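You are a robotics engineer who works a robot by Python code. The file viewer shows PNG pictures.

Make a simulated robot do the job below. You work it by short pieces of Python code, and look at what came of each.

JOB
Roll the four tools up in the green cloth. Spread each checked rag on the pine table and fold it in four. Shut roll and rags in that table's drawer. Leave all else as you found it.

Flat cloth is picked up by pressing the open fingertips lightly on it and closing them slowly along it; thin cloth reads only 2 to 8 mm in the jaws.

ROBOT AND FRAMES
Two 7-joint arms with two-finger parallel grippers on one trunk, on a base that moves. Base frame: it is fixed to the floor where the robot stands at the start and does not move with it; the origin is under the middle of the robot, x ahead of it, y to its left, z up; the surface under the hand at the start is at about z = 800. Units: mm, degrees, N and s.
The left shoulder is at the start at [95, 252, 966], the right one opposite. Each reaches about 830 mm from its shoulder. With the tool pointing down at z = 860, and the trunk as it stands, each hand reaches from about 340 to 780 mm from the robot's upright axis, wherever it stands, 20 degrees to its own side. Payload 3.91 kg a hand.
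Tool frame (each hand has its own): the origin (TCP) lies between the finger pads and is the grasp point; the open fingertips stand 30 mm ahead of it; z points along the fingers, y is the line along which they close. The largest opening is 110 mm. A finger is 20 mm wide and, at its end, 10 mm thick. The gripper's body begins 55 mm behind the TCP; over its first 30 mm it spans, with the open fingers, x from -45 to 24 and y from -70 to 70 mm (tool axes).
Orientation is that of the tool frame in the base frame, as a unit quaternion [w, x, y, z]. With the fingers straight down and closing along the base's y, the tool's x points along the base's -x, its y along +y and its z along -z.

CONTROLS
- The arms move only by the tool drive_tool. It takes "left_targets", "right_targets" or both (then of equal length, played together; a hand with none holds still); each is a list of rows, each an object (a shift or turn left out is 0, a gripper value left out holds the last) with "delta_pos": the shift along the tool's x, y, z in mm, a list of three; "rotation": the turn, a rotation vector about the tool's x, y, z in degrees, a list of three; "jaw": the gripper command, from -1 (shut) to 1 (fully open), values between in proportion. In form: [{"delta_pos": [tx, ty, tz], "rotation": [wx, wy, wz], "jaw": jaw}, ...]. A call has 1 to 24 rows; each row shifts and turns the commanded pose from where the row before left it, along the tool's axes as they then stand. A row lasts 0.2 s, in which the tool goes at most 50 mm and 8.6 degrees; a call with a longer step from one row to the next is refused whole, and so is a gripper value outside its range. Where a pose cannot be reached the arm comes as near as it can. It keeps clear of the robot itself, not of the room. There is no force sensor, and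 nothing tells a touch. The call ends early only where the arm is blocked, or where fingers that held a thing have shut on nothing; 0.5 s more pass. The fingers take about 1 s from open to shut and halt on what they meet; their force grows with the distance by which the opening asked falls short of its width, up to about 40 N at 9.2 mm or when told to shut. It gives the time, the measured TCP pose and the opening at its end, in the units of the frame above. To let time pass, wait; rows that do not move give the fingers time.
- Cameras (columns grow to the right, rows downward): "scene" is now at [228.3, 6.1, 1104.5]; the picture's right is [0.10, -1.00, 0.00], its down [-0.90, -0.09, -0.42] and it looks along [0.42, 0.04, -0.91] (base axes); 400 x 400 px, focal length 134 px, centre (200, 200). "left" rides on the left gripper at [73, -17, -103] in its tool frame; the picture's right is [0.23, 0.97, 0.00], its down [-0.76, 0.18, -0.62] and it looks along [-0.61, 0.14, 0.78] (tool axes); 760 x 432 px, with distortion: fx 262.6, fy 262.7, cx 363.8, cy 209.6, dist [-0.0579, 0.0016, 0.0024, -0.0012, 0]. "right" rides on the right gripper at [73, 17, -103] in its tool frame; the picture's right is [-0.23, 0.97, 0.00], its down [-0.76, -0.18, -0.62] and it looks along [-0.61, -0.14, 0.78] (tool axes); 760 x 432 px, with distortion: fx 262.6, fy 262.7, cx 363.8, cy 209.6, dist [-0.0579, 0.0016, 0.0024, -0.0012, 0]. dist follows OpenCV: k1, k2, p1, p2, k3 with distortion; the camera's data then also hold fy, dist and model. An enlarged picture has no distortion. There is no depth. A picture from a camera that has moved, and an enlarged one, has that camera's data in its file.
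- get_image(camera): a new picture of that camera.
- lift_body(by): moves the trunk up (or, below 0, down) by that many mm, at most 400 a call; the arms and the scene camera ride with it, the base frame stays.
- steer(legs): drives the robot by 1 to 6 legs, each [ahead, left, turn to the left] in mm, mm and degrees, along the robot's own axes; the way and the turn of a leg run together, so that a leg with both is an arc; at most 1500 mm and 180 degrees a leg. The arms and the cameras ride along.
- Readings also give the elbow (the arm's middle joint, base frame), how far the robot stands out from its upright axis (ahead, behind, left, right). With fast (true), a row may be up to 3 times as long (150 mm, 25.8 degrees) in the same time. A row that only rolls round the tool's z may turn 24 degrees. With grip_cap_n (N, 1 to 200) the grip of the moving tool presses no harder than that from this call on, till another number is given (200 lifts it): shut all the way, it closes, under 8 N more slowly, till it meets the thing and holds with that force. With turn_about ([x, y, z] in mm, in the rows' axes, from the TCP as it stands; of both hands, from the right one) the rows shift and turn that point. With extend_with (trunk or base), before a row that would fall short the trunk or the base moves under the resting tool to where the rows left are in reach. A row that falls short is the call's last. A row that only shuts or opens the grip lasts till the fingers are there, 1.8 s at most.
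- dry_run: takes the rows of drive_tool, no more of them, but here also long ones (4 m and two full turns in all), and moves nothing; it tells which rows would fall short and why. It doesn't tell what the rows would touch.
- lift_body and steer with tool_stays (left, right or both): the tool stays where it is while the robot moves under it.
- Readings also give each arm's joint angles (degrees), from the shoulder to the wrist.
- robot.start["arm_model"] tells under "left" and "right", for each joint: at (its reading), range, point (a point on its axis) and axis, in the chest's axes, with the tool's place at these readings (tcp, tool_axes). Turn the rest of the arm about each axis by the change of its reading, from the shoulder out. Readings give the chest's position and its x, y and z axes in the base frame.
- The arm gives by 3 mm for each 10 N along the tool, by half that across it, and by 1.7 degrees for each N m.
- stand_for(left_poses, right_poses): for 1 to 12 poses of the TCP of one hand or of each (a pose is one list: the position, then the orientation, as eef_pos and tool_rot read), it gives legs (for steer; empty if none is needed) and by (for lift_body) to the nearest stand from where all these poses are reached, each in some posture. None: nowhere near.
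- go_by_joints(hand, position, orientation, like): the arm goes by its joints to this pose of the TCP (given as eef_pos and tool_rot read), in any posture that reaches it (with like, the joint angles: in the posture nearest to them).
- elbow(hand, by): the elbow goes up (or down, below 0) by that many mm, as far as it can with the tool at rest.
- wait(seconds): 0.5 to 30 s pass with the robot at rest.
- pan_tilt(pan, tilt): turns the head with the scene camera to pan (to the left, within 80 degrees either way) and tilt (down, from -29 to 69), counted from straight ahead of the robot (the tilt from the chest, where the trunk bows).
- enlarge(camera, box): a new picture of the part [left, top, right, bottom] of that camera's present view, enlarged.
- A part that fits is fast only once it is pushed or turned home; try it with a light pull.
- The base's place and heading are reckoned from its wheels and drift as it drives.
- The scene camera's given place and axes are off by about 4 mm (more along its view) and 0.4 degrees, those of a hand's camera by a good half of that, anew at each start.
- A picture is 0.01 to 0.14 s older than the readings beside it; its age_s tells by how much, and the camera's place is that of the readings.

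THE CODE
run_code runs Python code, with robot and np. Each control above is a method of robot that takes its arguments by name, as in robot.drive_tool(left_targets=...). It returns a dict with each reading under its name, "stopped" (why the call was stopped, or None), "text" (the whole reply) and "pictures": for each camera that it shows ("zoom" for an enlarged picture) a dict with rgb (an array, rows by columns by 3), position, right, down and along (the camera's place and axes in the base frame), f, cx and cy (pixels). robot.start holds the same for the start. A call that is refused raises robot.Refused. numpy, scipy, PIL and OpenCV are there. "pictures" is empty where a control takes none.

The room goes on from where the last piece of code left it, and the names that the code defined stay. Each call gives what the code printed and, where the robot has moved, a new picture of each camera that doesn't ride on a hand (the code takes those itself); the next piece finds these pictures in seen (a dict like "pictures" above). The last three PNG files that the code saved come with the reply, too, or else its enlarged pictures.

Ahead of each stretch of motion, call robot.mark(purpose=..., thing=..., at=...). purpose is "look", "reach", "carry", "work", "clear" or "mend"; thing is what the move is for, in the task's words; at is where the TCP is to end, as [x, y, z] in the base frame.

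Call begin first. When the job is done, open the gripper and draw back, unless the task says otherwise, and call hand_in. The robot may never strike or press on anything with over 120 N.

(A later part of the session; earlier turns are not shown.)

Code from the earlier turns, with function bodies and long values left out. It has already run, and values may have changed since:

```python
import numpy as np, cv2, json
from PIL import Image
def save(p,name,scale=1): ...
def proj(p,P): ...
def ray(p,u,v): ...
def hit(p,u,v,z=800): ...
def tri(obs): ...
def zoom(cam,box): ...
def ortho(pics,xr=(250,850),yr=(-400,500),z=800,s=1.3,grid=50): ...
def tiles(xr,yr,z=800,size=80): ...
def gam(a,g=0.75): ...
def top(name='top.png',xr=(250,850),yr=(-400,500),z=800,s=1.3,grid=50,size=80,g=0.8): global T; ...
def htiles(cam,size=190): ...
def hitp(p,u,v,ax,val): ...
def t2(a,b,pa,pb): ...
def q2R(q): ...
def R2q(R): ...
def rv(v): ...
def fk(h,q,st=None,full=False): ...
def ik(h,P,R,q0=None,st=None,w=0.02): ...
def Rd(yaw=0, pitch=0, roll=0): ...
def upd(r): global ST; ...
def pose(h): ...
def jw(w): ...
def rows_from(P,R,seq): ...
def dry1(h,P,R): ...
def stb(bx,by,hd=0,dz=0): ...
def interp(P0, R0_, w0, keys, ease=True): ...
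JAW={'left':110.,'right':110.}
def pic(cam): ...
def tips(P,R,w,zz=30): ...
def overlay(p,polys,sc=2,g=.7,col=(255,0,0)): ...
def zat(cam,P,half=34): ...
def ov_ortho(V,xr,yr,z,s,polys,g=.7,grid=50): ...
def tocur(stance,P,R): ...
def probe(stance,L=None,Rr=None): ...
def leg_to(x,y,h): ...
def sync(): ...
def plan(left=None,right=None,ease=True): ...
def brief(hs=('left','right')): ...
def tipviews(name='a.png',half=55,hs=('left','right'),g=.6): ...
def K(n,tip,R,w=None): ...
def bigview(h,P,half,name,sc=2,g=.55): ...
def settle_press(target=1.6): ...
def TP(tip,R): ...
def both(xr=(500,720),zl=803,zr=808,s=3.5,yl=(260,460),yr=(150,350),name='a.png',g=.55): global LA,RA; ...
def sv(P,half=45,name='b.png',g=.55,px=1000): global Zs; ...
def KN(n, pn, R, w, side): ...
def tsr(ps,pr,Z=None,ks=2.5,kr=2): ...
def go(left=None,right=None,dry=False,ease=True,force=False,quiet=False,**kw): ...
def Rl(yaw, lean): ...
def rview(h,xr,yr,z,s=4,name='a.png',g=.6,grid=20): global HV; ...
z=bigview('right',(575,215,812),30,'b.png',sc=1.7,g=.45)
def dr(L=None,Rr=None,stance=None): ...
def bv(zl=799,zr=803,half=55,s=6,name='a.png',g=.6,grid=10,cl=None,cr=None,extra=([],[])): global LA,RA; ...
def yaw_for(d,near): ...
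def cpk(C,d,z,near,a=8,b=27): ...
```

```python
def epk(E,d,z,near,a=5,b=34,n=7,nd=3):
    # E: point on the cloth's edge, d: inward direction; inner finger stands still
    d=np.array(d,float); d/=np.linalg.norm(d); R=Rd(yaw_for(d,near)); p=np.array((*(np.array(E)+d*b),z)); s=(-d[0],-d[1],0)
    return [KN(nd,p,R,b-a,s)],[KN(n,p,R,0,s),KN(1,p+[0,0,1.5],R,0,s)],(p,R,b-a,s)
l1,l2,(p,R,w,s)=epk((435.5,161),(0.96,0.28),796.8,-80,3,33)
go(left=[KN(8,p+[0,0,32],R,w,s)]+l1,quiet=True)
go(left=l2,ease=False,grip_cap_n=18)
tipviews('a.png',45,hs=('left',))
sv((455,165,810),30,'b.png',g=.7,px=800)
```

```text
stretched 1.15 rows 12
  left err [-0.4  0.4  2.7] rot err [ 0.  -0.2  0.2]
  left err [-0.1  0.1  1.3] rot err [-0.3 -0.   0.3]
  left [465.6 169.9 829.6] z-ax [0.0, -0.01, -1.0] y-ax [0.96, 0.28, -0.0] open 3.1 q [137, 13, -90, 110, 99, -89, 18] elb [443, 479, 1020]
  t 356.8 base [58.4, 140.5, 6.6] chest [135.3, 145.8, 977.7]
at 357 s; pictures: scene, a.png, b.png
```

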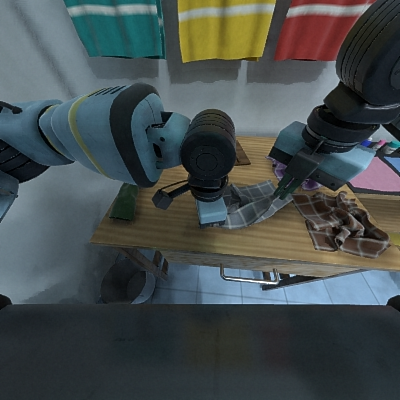

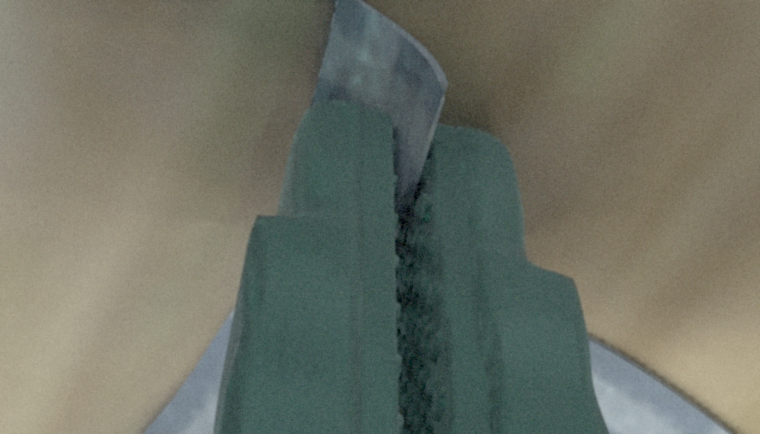

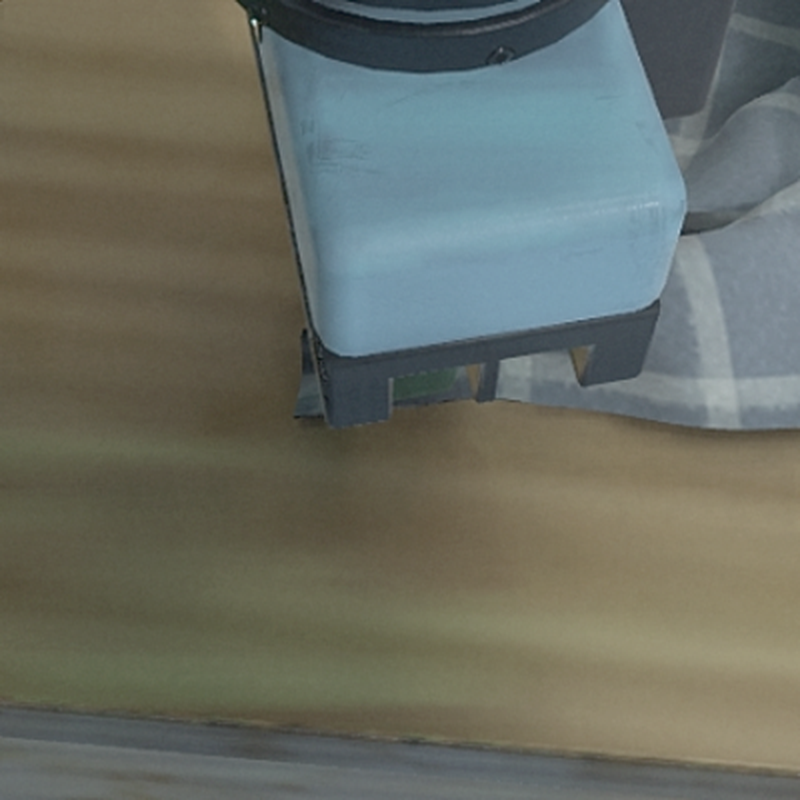

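```python
robot.mark(purpose='carry',thing='grey checked rag, lift to hang it open',at=[650,322,1090])
go(left=[K(3,(475,178,865),Rd(-78)),K(5,(545,245,970),Rd(-85,10)),K(5,(655,322,1065),Rd(-89,20))],
   right=[K(3,(505,5,905),Rd(138,4)),K(5,(550,55,974),Rd(136,10)),K(5,(655,122,1069),Rd(132,20))])
z=zoom('scene',[90,40,270,220]); Image.fromarray(gam(z['rgb'],.7)).resize((1000,1000),Image.LANCZOS).save('a.png'); Zs=z
tipviews('b.png',110)
```

```text
left err [-0.3  1.   0.3] rot err [-0.1  0.2 -0. ]
  right err [-0.2  0.1  0.3] rot err [-0.3  0.2  0. ]
  left [ 644.4  323.  1093.5] z-ax [0.34, -0.0, -0.94] y-ax [0.94, 0.02, 0.34] open 3.1 q [156, 20, -79, 71, 95, -104, -43] elb [392, 518, 1123]
  right [ 644.5  122.1 1097.5] z-ax [0.34, -0.0, -0.94] y-ax [-0.7, -0.67, -0.25] open 2.7 q [157, 15, -78, 72, 93, -108, -68] elb [469, -126, 1132]
  t 359.8 base [58.4, 140.5, 6.6] chest [135.4, 145.7, 978.2]
at 361 s; pictures: scene, a.png, b.png
```

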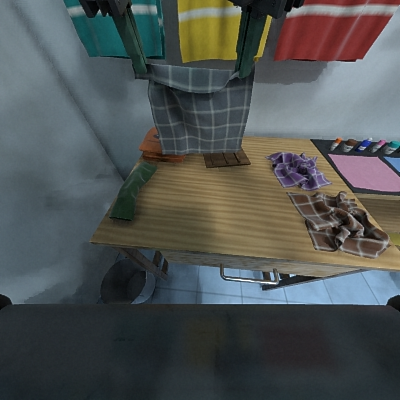

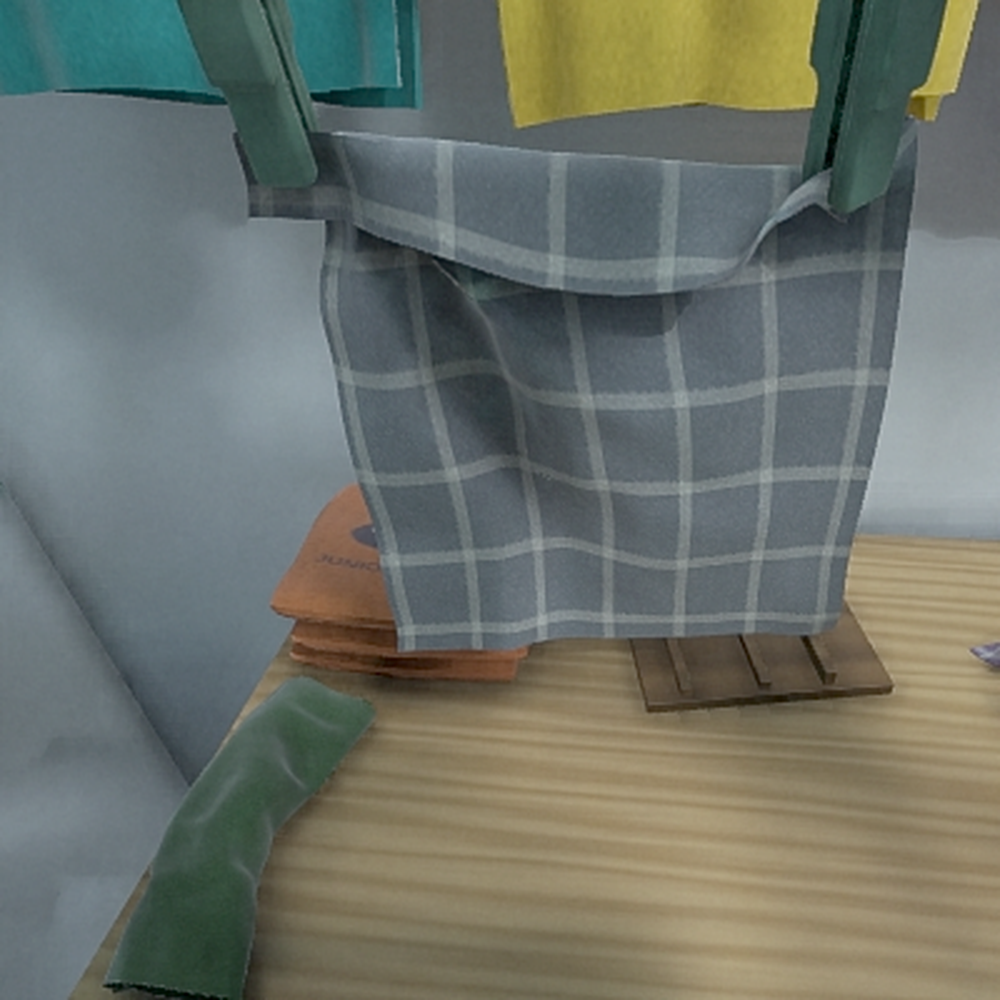

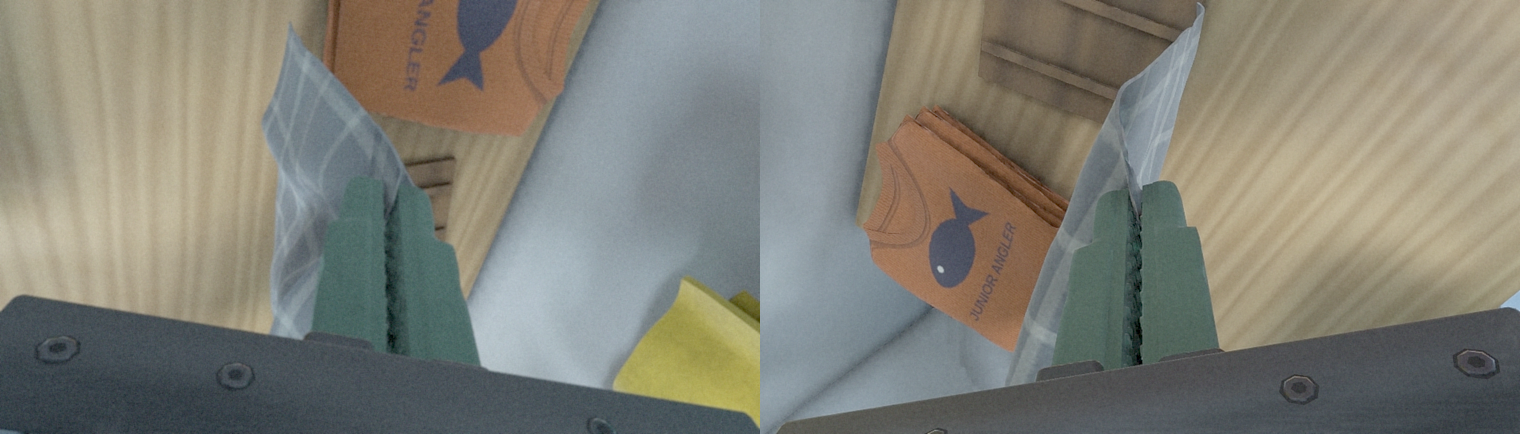

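```python
sc=Zs['rgb'].shape[0]/1000
for u,v in [(400,650),(838,630),(250,215),(912,120),(620,295)]: print(np.round(hitp(Zs,u*sc,v*sc,0,655)))
robot.mark(purpose='work',thing='grey checked rag, spread on the pine table',at=[452,331,832])
pl=[(2,676,1032,20),(2,650,1003,20),(4,545,905,12),(3,480,858,4),(2,452,846,0)]
go(left=[K(n,(x,331,z),Rd(-89,p)) for n,x,z,p in pl],right=[K(n,(x,127,z+4),Rd(130,p)) for n,x,z,p in pl],ease=False)
tipviews('b.png',150)
top('a.png',xr=(380,720),yr=(40,400),z=802,s=2.8,grid=20,size=60,g=.7)
```

```text
[655. 328. 867.]
[655.  87. 898.]
[ 655.  343. 1055.]
[ 655.  107. 1083.]
[ 655.  202. 1035.]
  left err [ 0.   1.1 -0.3] rot err [ 0.1 -0.1 -0. ]
  right err [-0.3  0.1 -0.4] rot err [-0.1 -0.3  0.3]
  left [452.  332.1 875.7] z-ax [0.0, 0.0, -1.0] y-ax [1.0, 0.02, 0.0] open 3.1 q [139, 41, -83, 125, 105, -97, -10] elb [362, 624, 1023]
  right [451.7 127.1 879.6] z-ax [0.01, -0.0, -1.0] y-ax [-0.76, -0.65, -0.0] open 2.7 q [138, 24, -81, 120, 105, -96, -26] elb [500, -175, 1028]
  t 364.8 base [58.4, 140.5, 6.6] chest [135.4, 146.0, 978.6]
at 365 s; pictures: scene, b.png, a.png
```

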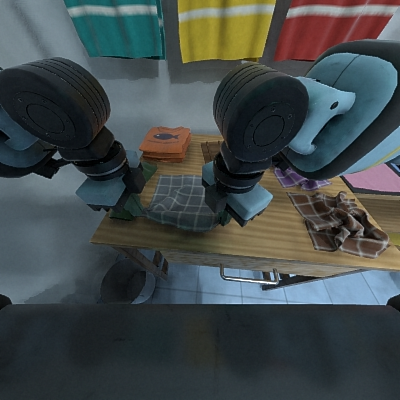

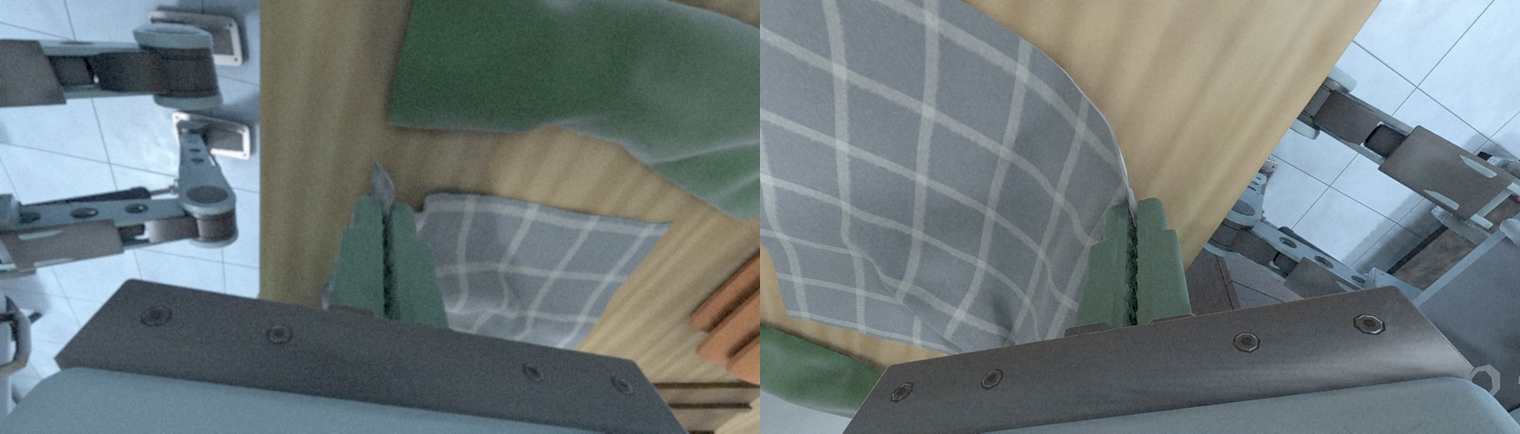

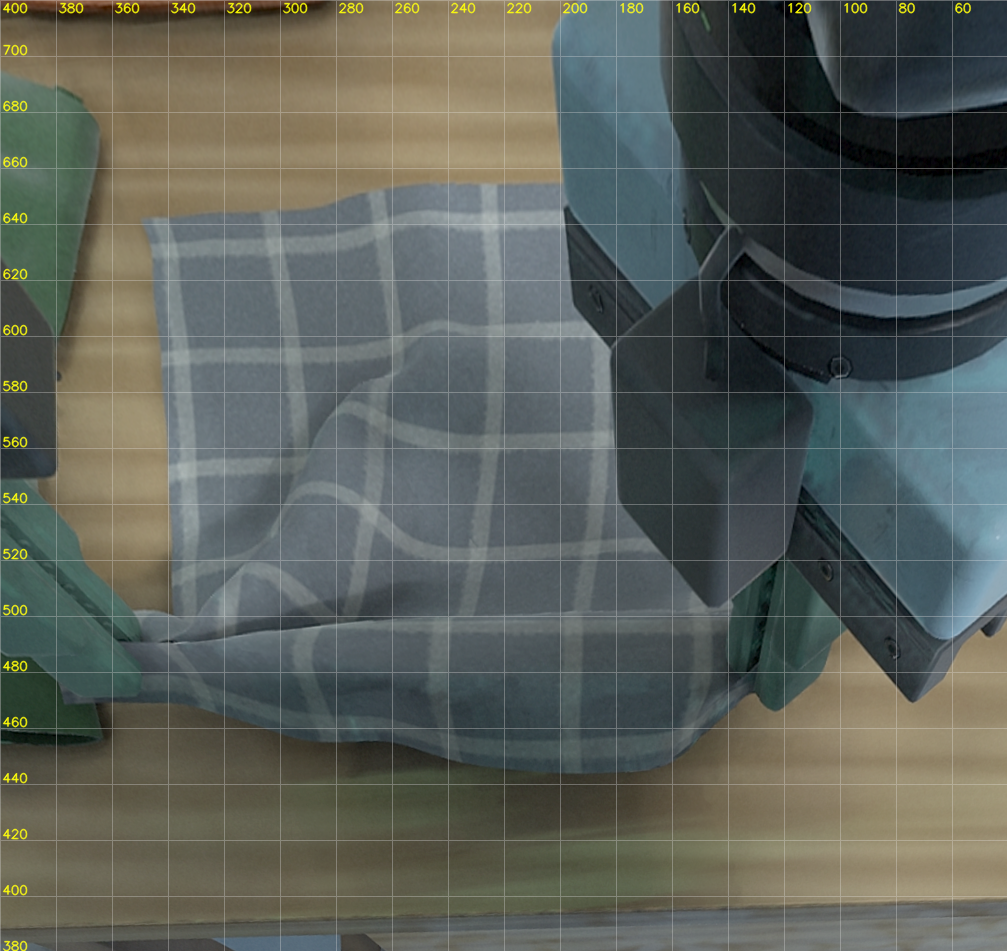

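```python
RLg=Rd(-89);RRg=Rd(133)
go(left=[K(2,(437,332,840),RLg),K(3,(442,332,798.5),RLg)],right=[K(2,(440,126,844),RRg),K(3,(446,126,802.5),RRg)],quiet=True)
JAW['left']=3;JAW['right']=3
robot.mark(purpose='clear',thing='grey checked rag',at=[630,330,880])
go(left=[KN(4,(443.5,332,798.5),RLg,32,(-1,0,0)),K(2,(430,332,835),RLg,32),K(5,(625,332,850),Rd(-88),32)],
   right=[KN(4,(447,127,802.5),RRg,36,(-1,-1,0)),K(2,(436,115,839),RRg,34),K(5,(640,105,854),Rd(92),32)])
top('a.png',xr=(380,720),yr=(40,400),z=802,s=2.8,grid=20,size=60,g=.7)
sv((586,379,803),8,'b.png',px=700,g=.6)
```

```text
left err [-0.6 -0.2  1.3] rot err [ 0.1 -0.2 -0.2]
  right err [-0.3 -0.1  0.7] rot err [ 0.2 -0.1  0.1]
  stretched 1.15 rows 13
  left err [-0.7  0.3  0.2] rot err [ 0.2  0.  -0.1]
  right err [0.  0.4 0.2] rot err [ 0.1 -0.1 -0.1]
  left [624.3 332.3 880.2] z-ax [-0.0, 0.0, -1.0] y-ax [1.0, 0.03, 0.0] open 32.0 q [137, 26, -87, 84, 98, -98, -36] elb [414, 553, 1021]
  right [640.  105.4 884.2] z-ax [0.0, 0.0, -1.0] y-ax [-1.0, -0.03, -0.0] open 32.6 q [138, 22, -87, 84, 99, -98, -23] elb [502, -167, 1026]
  t 369.5 base [58.4, 140.5, 6.6] chest [135.4, 145.8, 978.8]
at 369 s; pictures: scene, a.png, b.png
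```

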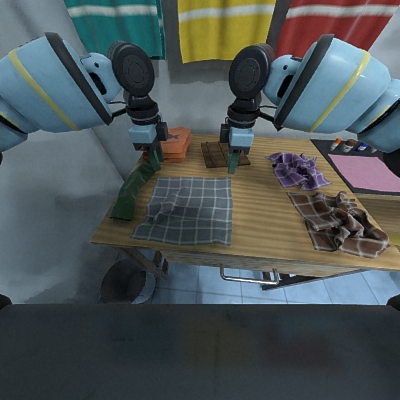

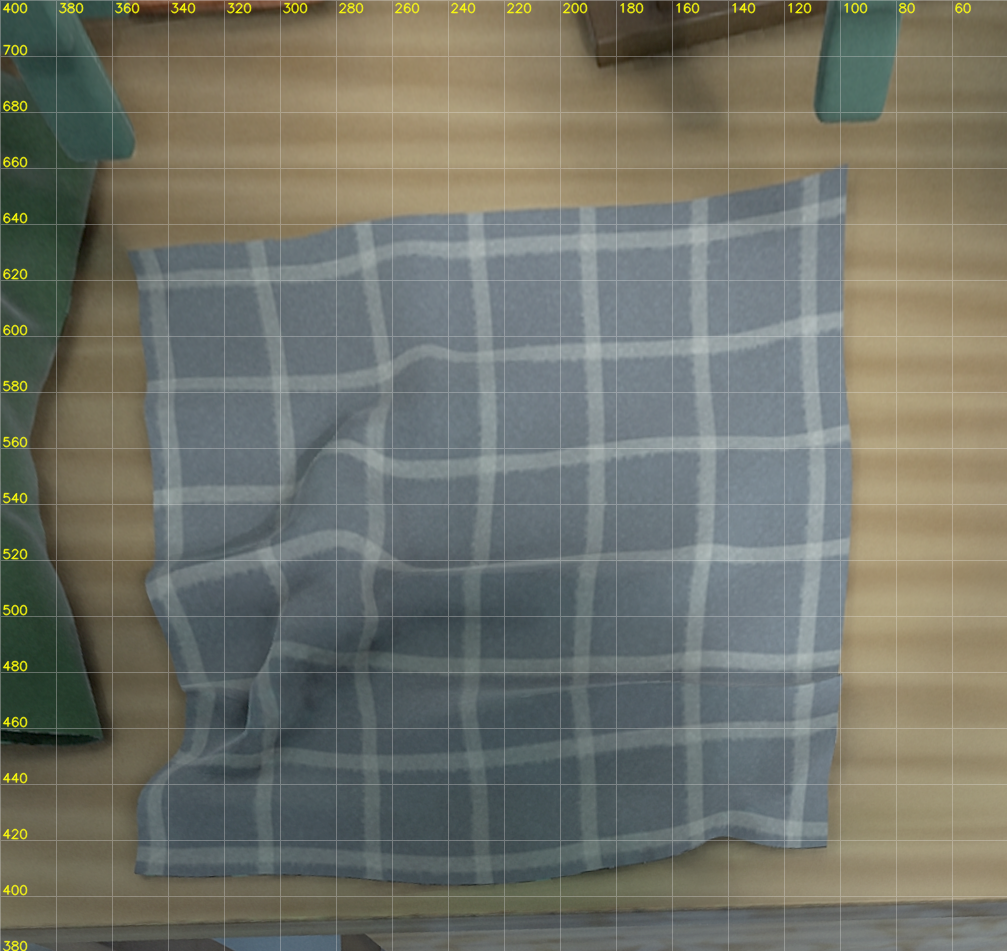

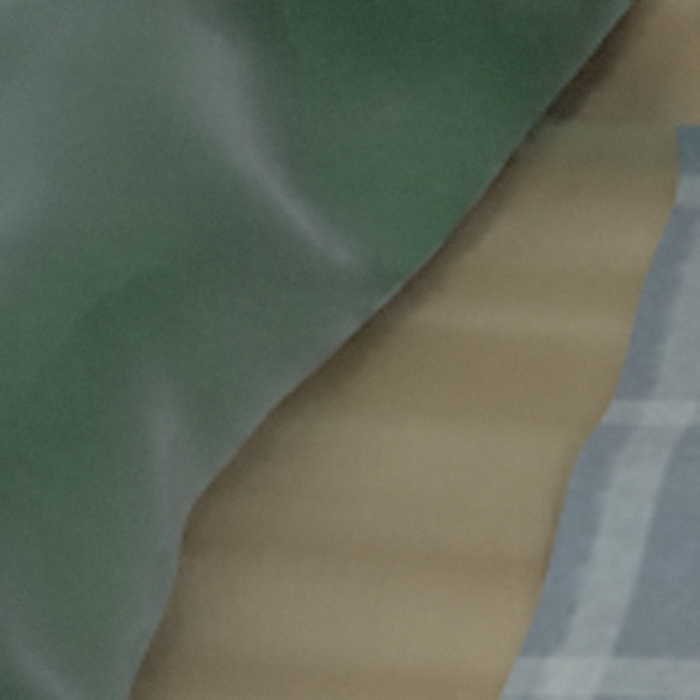

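```python
bv(half=70,s=5,grid=20,cl=(610,330),cr=(630,110))
```

```text
at 369 s; pictures: a.png
```

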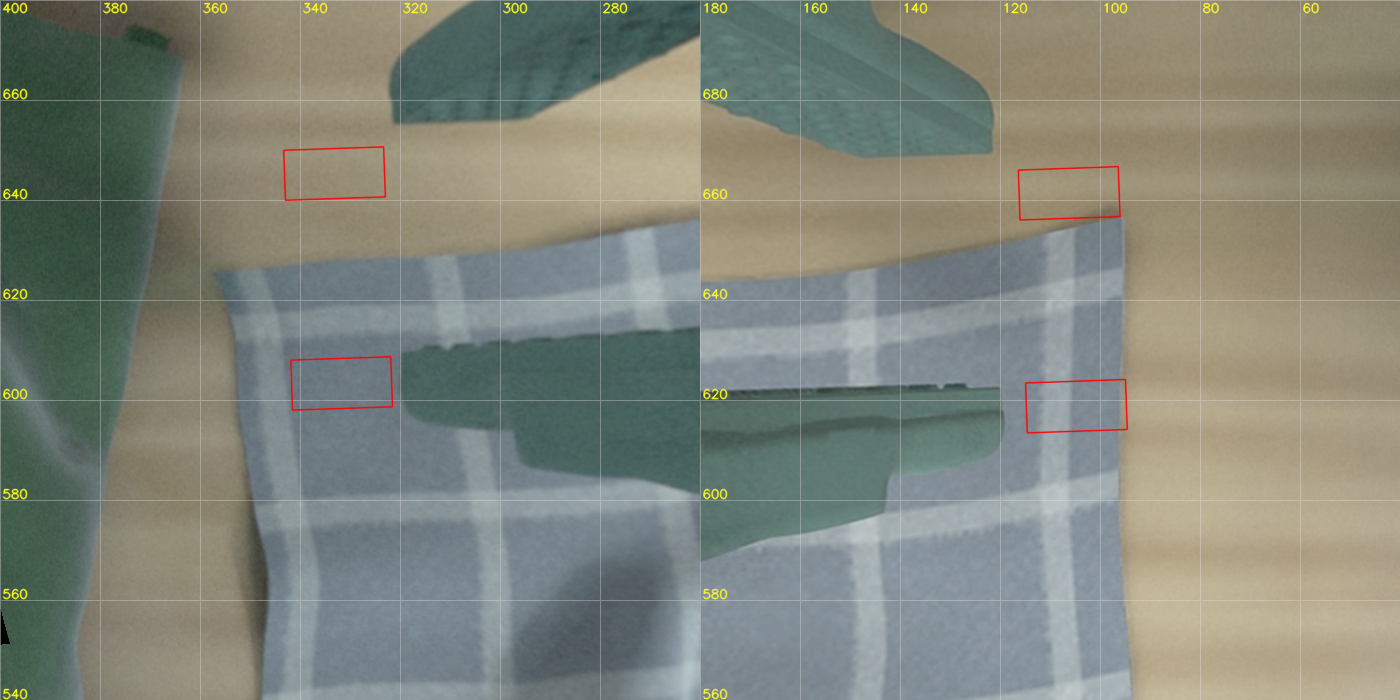

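```python
RLg=Rd(-88);RRg=Rd(93)
robot.mark(purpose='work',thing='grey checked rag, smooth it flat',at=[632,338,828])
go(left=[K(4,(600,339,797.5),RLg,32)],right=[K(4,(627,110,802.6),RRg,32)],quiet=True)
go(left=[K(4,(632,338,797.5),RLg),K(2,(637,338,818),RLg)],right=[K(4,(637,110,802.6),RRg),K(2,(642,110,822),RRg)],quiet=True)
top('a.png',xr=(380,720),yr=(40,400),z=802,s=2.8,grid=20,size=60,g=.7)
bv(half=50,s=6,grid=20,name='b.png')
```

```text
left err [-0.8  0.7  1.3] rot err [ 0.  -0.2 -0.1]
  right err [-0.1  0.4  1.8] rot err [0.2 0.  0.1]
  left err [-0.5  0.6 -0.5] rot err [ 0.1 -0.1 -0.1]
  right err [-0.1  0.5  0. ] rot err [0.2 0.  0.1]
at 373 s; pictures: scene, a.png, b.png
```

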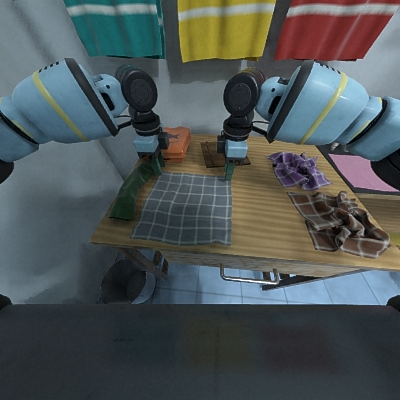

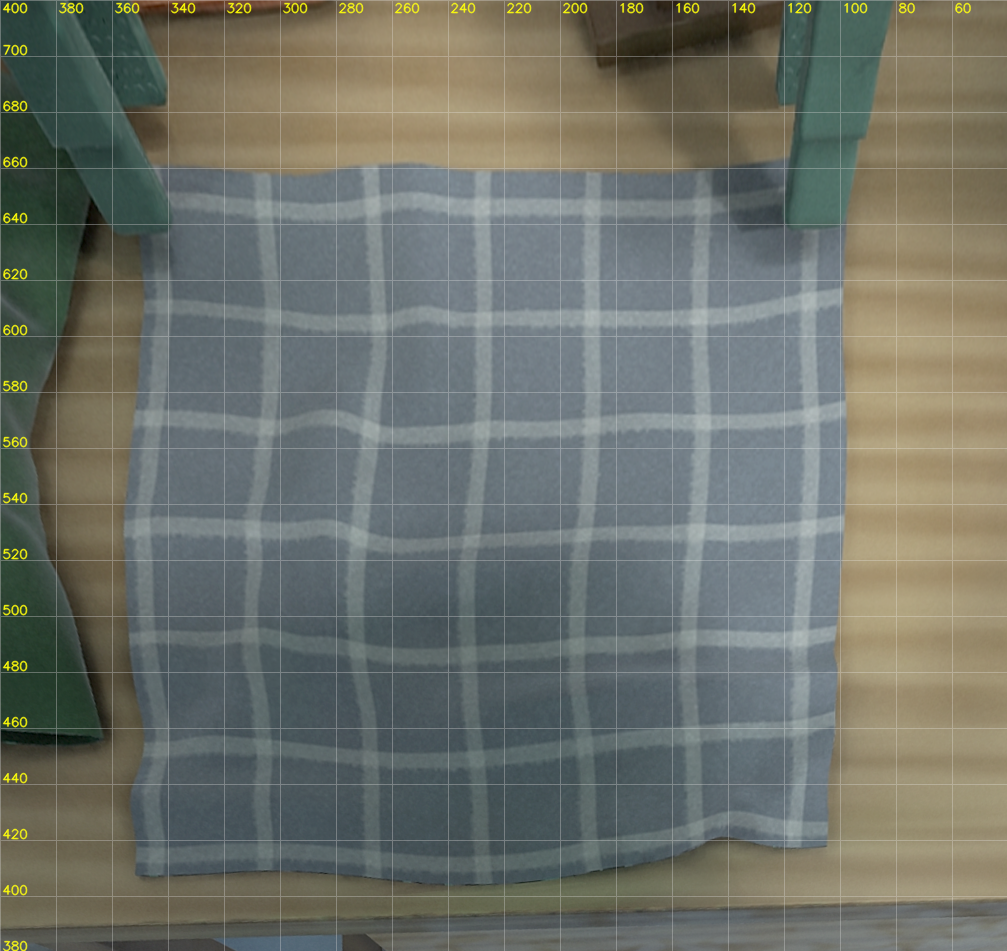

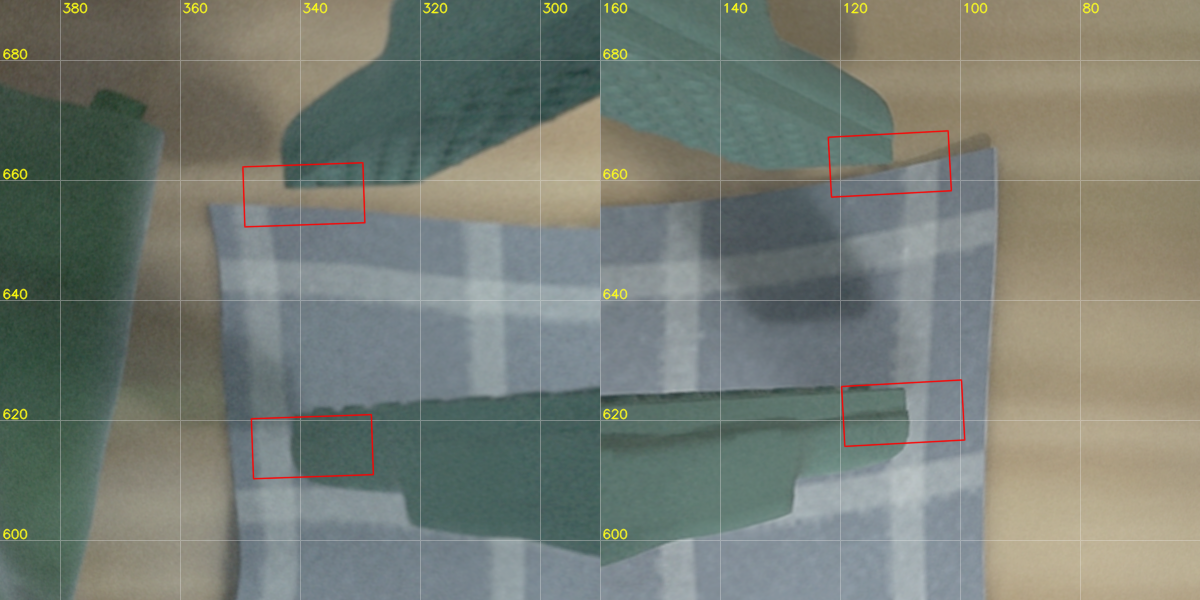

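```python
robot.mark(purpose='reach',thing='grey checked rag, far corners',at=[623,341,828])
l1,l2,pL=epk((655.5,341),(-1,0.0),796.8,-88,4,34,nd=2); r1,r2,pR=epk((662,108),(-1,-0.07),801.8,92,4,34,nd=2)
go(left=l1,right=r1,quiet=True)
go(left=l2,right=r2,ease=False,grip_cap_n=18)
tipviews('a.png',55)
```

```text
left err [-1.   0.2  1.7] rot err [ 0.  -0.2  0.2]
  right err [-0.1  0.3  2.7] rot err [ 0.2 -0.3 -0. ]
  left err [-0.2  0.1  0.6] rot err [-0.2  0.   0.2]
  right err [0.4 0.8 1.7] rot err [0.2 0.  0.2]
  left [622.8 341.1 828.9] z-ax [0.0, -0.0, -1.0] y-ax [1.0, 0.0, -0.0] open 2.0 q [132, 29, -88, 87, 94, -94, -38] elb [411, 565, 992]
  right [630.  106.5 835. ] z-ax [-0.0, 0.0, -1.0] y-ax [-1.0, -0.07, -0.0] open 6.5 q [134, 24, -88, 89, 96, -94, -23] elb [504, -175, 999]
  t 377.1 base [58.4, 140.4, 6.6] chest [135.4, 145.7, 977.1]
at 377 s; pictures: scene, a.png
```

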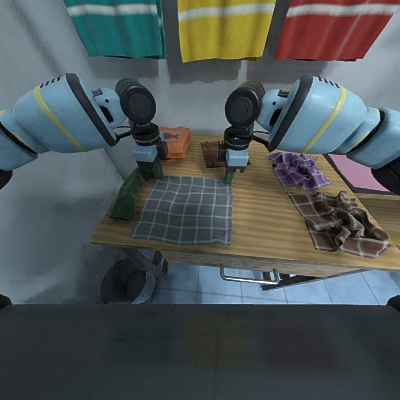

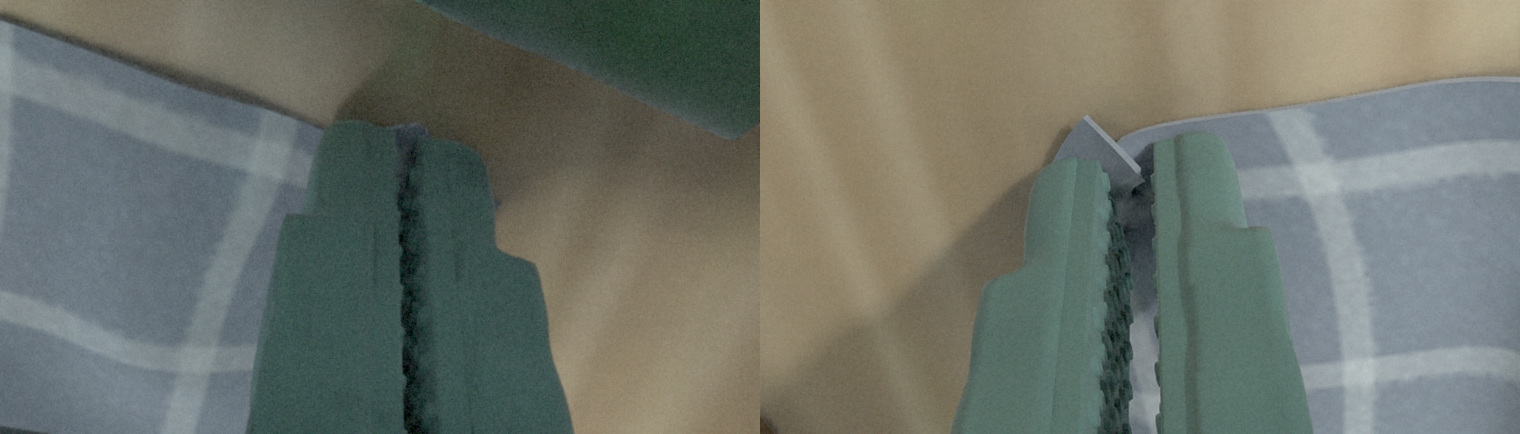

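```python
top('a.png',xr=(520,700),yr=(70,390),z=802,s=4,grid=20,size=40,g=.7)
tipviews('b.png',25)
```

```text
at 377 s; pictures: a.png, b.png
```

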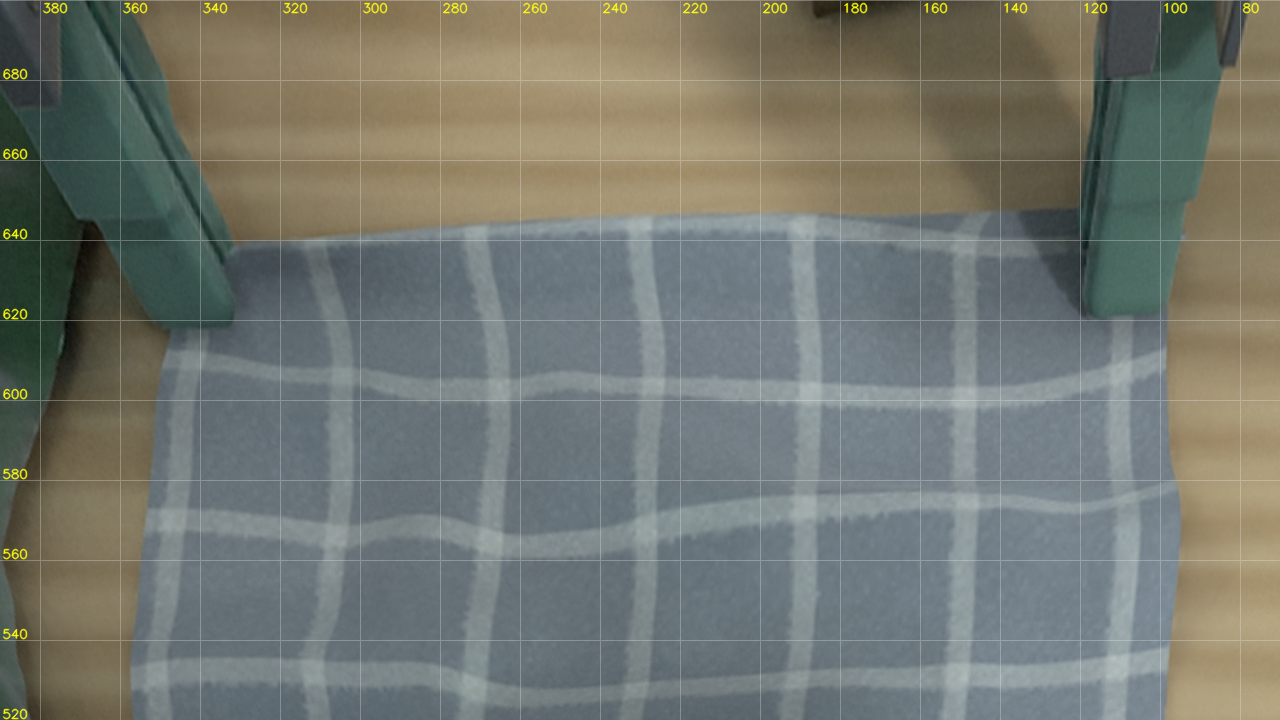

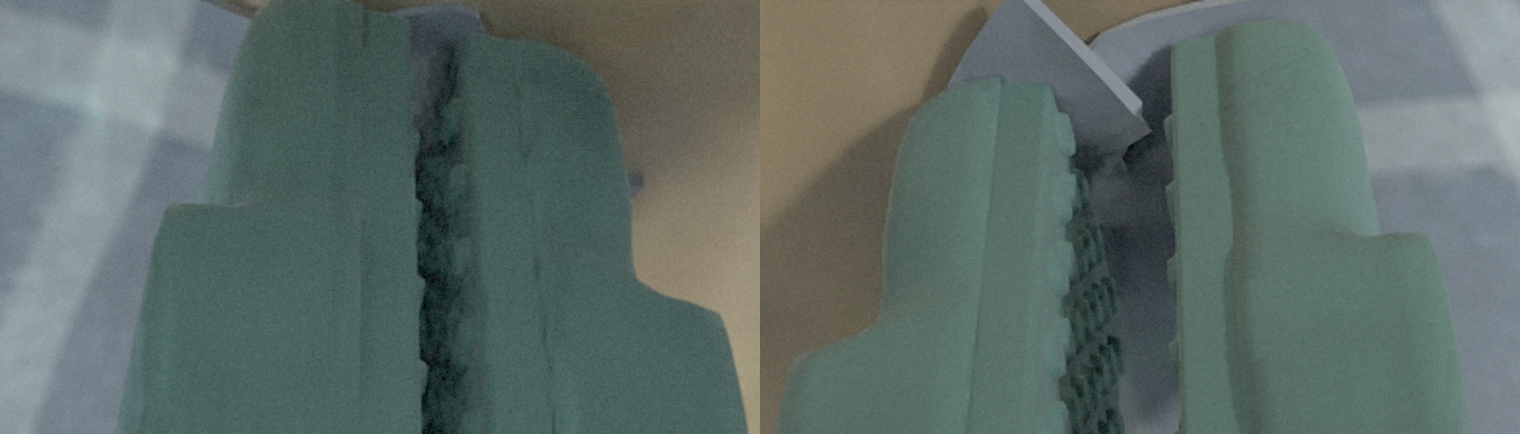

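```python
def arc_keys(p0,p1,H,R0,R1f,n=10,zend=4):
    # half-ellipse from p0 to p1 (fingertip points), height H; R1f(s) gives orientation
    ks=[]
    for i in range(1,n+1):
        s=i/n; th=np.pi*s; u=(1-np.cos(th))/2
        p=np.array(p0,float)*(1-u)+np.array(p1,float)*u; p[2]+=H*np.sin(th)+zend*u
        ks.append(K(1,p,R1f(s),0))
    return ks
robot.mark(purpose='work',thing='grey checked rag, first fold',at=[427,341,834])
L=arc_keys((623,341,799),(438,341,799),76,None,lambda s:Rd(-90,22*s),n=12,zend=9)
Rr=arc_keys((630,106.5,804.5),(441,112,803.2),76,None,lambda s:Rd(94-4*s,22*s),n=12,zend=9)
go(left=L,right=Rr,ease=False)
tipviews('b.png',100)
top('a.png',xr=(380,600),yr=(70,390),z=803,s=3.6,grid=20,size=60,g=.7)
```

```text
DRY: 12 rows left hand would fall short: row 12 (row 12: joint 4 at its end (1 is at the shoulder); short by 17.0 mm and 2.0 degrees; the last pose is in reach with the trunk moved by 100.0 mm; with extend_with the robot looks for a place from which the rows are in reach)
Traceback (most recent call last):
  File "code120", line 12, in <module>
    go(left=L,right=Rr,ease=False)
    ~~^^^^^^^^^^^^^^^^^^^^^^^^^^^^
  File "code73", line 17, in go
    if 'every row is in reach' not in d and not force: raise RuntimeError('not in reach')
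                                                       ^^^^^^^^^^^^^^^^^^^^^^^^^^^^^^^^^^
RuntimeError: not in reach
at 377 s; pictures: scene
```

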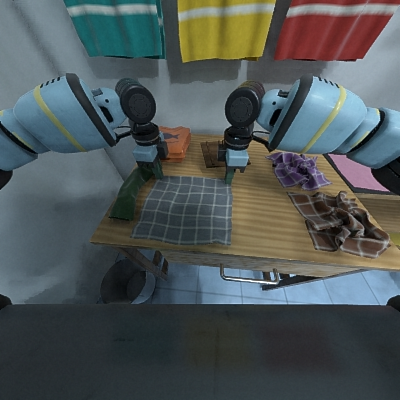

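```python
L=arc_keys((623,341,799),(438,341,799),76,None,lambda s:Rd(-90,12*s),n=12,zend=7)
Rr=arc_keys((630,106.5,804.5),(441,112,803.2),76,None,lambda s:Rd(94-4*s,12*s),n=12,zend=7)
go(left=L,right=Rr,ease=False)
tipviews('b.png',100)
top('a.png',xr=(380,600),yr=(70,390),z=803,s=3.6,grid=20,size=60,g=.7)
```

```text
left err [-1.1  0.4  0.2] rot err [-0.2 -0.2  0.2]
  right err [0.1 0.1 0.7] rot err [ 0.1 -0.2  0.3]
  left [430.7 341.4 835.5] z-ax [0.21, -0.0, -0.98] y-ax [0.98, 0.0, 0.21] open 2.0 q [137, 47, -86, 139, 90, -91, -4] elb [344, 646, 1004]
  right [434.9 112.1 840.2] z-ax [0.21, 0.0, -0.98] y-ax [-0.98, -0.01, -0.21] open 1.7 q [141, 25, -89, 133, 92, -92, 25] elb [497, -179, 1037]
  t 379.9 base [58.4, 140.5, 6.6] chest [135.9, 146.0, 975.7]
at 380 s; pictures: scene, b.png, a.png
```

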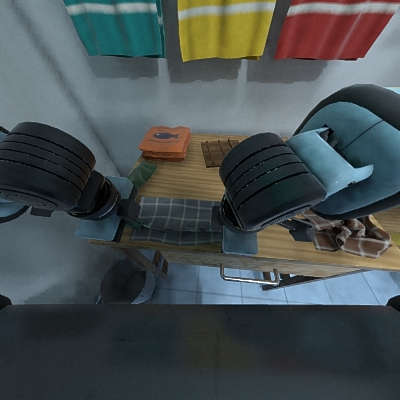

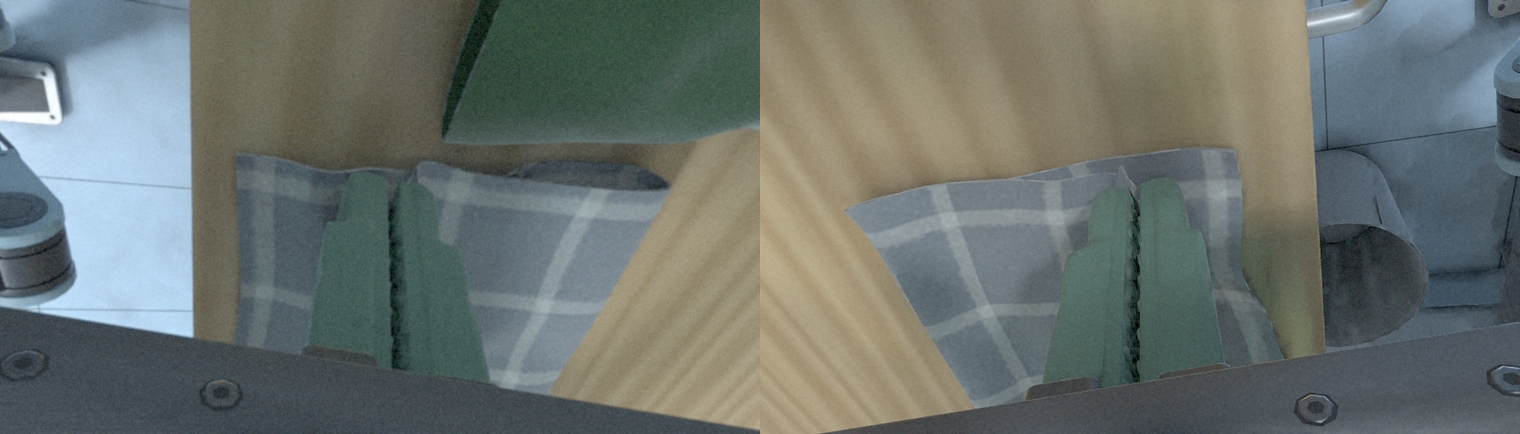

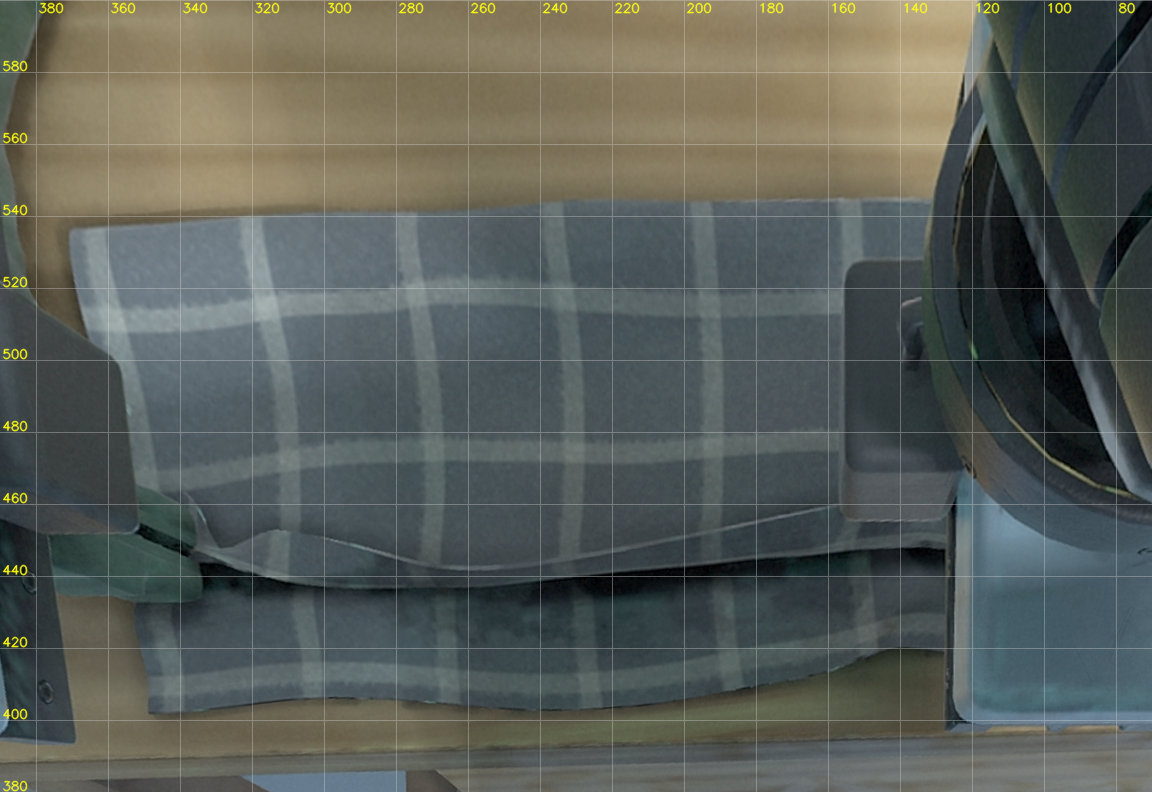

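```python
JAW['left']=2.5;JAW['right']=2.5
robot.mark(purpose='clear',thing='grey checked rag',at=[470,125,870])
go(left=[KN(2,(438,341,807),Rd(-90,10),26,(-1,0,0)),K(2,(418,341,822),Rd(-90,4),30),K(2,(425,325,856),Rd(-80),32),K(9,(470,128,846),Rd(0),36)],
   right=[KN(2,(441,112,811),Rd(90,10),26,(-1,0,0)),K(2,(421,112,826),Rd(90,4),30),K(2,(430,90,865),Rd(90),32),K(9,(600,-130,900),Rd(90),32)])
top('a.png',xr=(380,600),yr=(70,390),z=804,s=3.6,grid=20,size=60,g=.7)
rview('left',(380,570),(60,260),803,s=4.4,name='b.png')
```

```text
stretched 1.15 rows 16
  left err [ 0.2  0.5 -0.1] rot err [0.2 0.  0.2]
  right err [0.5 0.4 0. ] rot err [ 0.2 -0.1  0.4]
  left [470.2 128.5 875.9] z-ax [-0.0, 0.0, -1.0] y-ax [-0.0, 1.0, 0.0] open 36.7 q [148, 5, -92, 102, 110, -86, 89] elb [435, 434, 1080]
  right [ 600.5 -129.6  930. ] z-ax [0.0, 0.0, -1.0] y-ax [-1.0, -0.01, -0.0] open 30.9 q [140, 58, -80, 102, 102, -109, -37] elb [405, -345, 1015]
  t 383.6 base [58.4, 140.5, 6.6] chest [135.3, 145.8, 978.1]
at 384 s; pictures: scene, a.png, b.png
```

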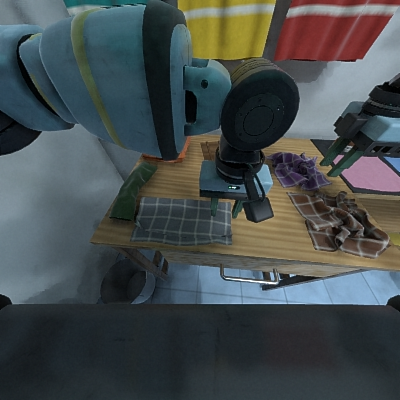

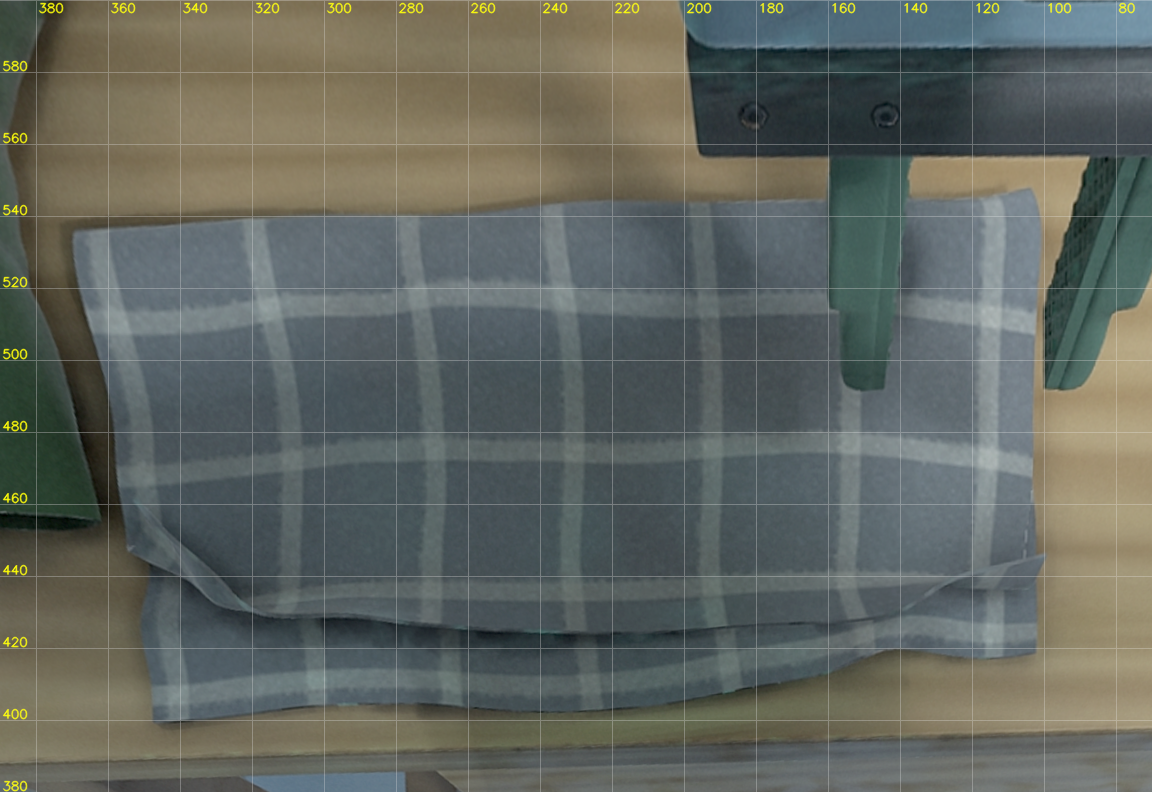

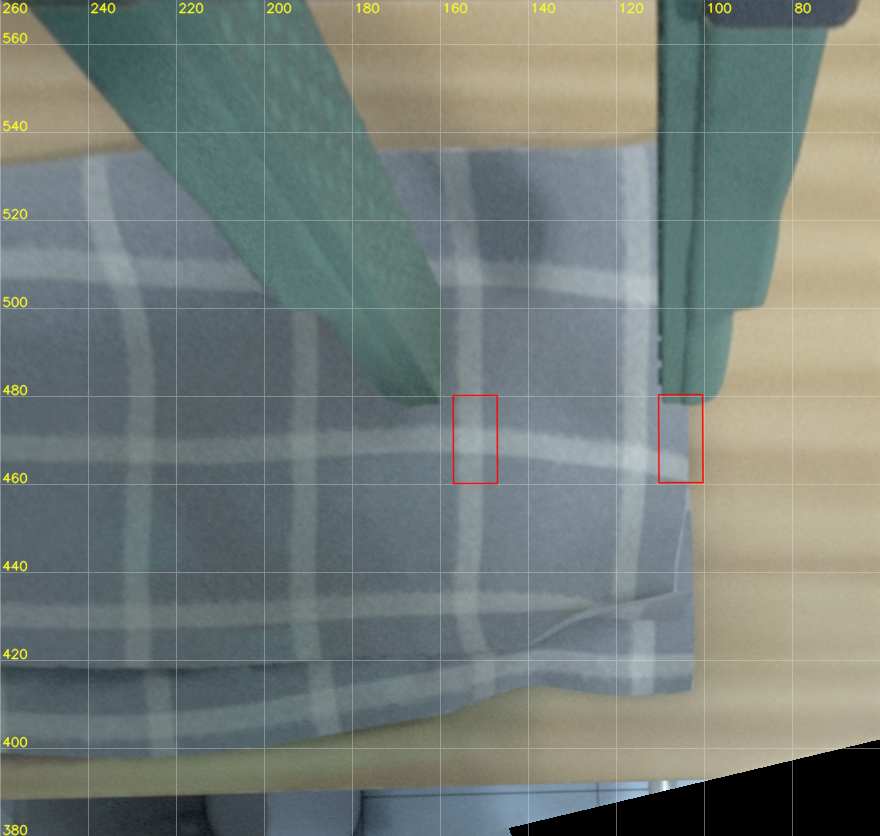

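```python
robot.mark(purpose='work',thing='grey checked rag, stroke the standing corner flat',at=[422,119,830])
R0_=Rd(0)
go(left=[K(3,(462,119,805),R0_,14),K(3,(430,119,802.5),R0_),K(2,(424,119,799.3),R0_),K(1,(422,119,799.3),R0_),K(3,(424,125,840),R0_)])
top('a.png',xr=(380,600),yr=(70,390),z=804,s=3.6,grid=20,size=60,g=.7)
rview('left',(380,520),(60,220),803,s=5,name='b.png')
```

```text
left err [0.3 0.5 0.4] rot err [0.  0.  0.3]
  left [424.3 125.5 870.4] z-ax [0.0, 0.0, -1.0] y-ax [-0.01, 1.0, 0.0] open 13.3 q [149, 5, -91, 110, 110, -84, 97] elb [433, 433, 1085]
  t 386.4 base [58.4, 140.5, 6.6] chest [135.4, 145.8, 977.8]
at 386 s; pictures: scene, a.png, b.png
```

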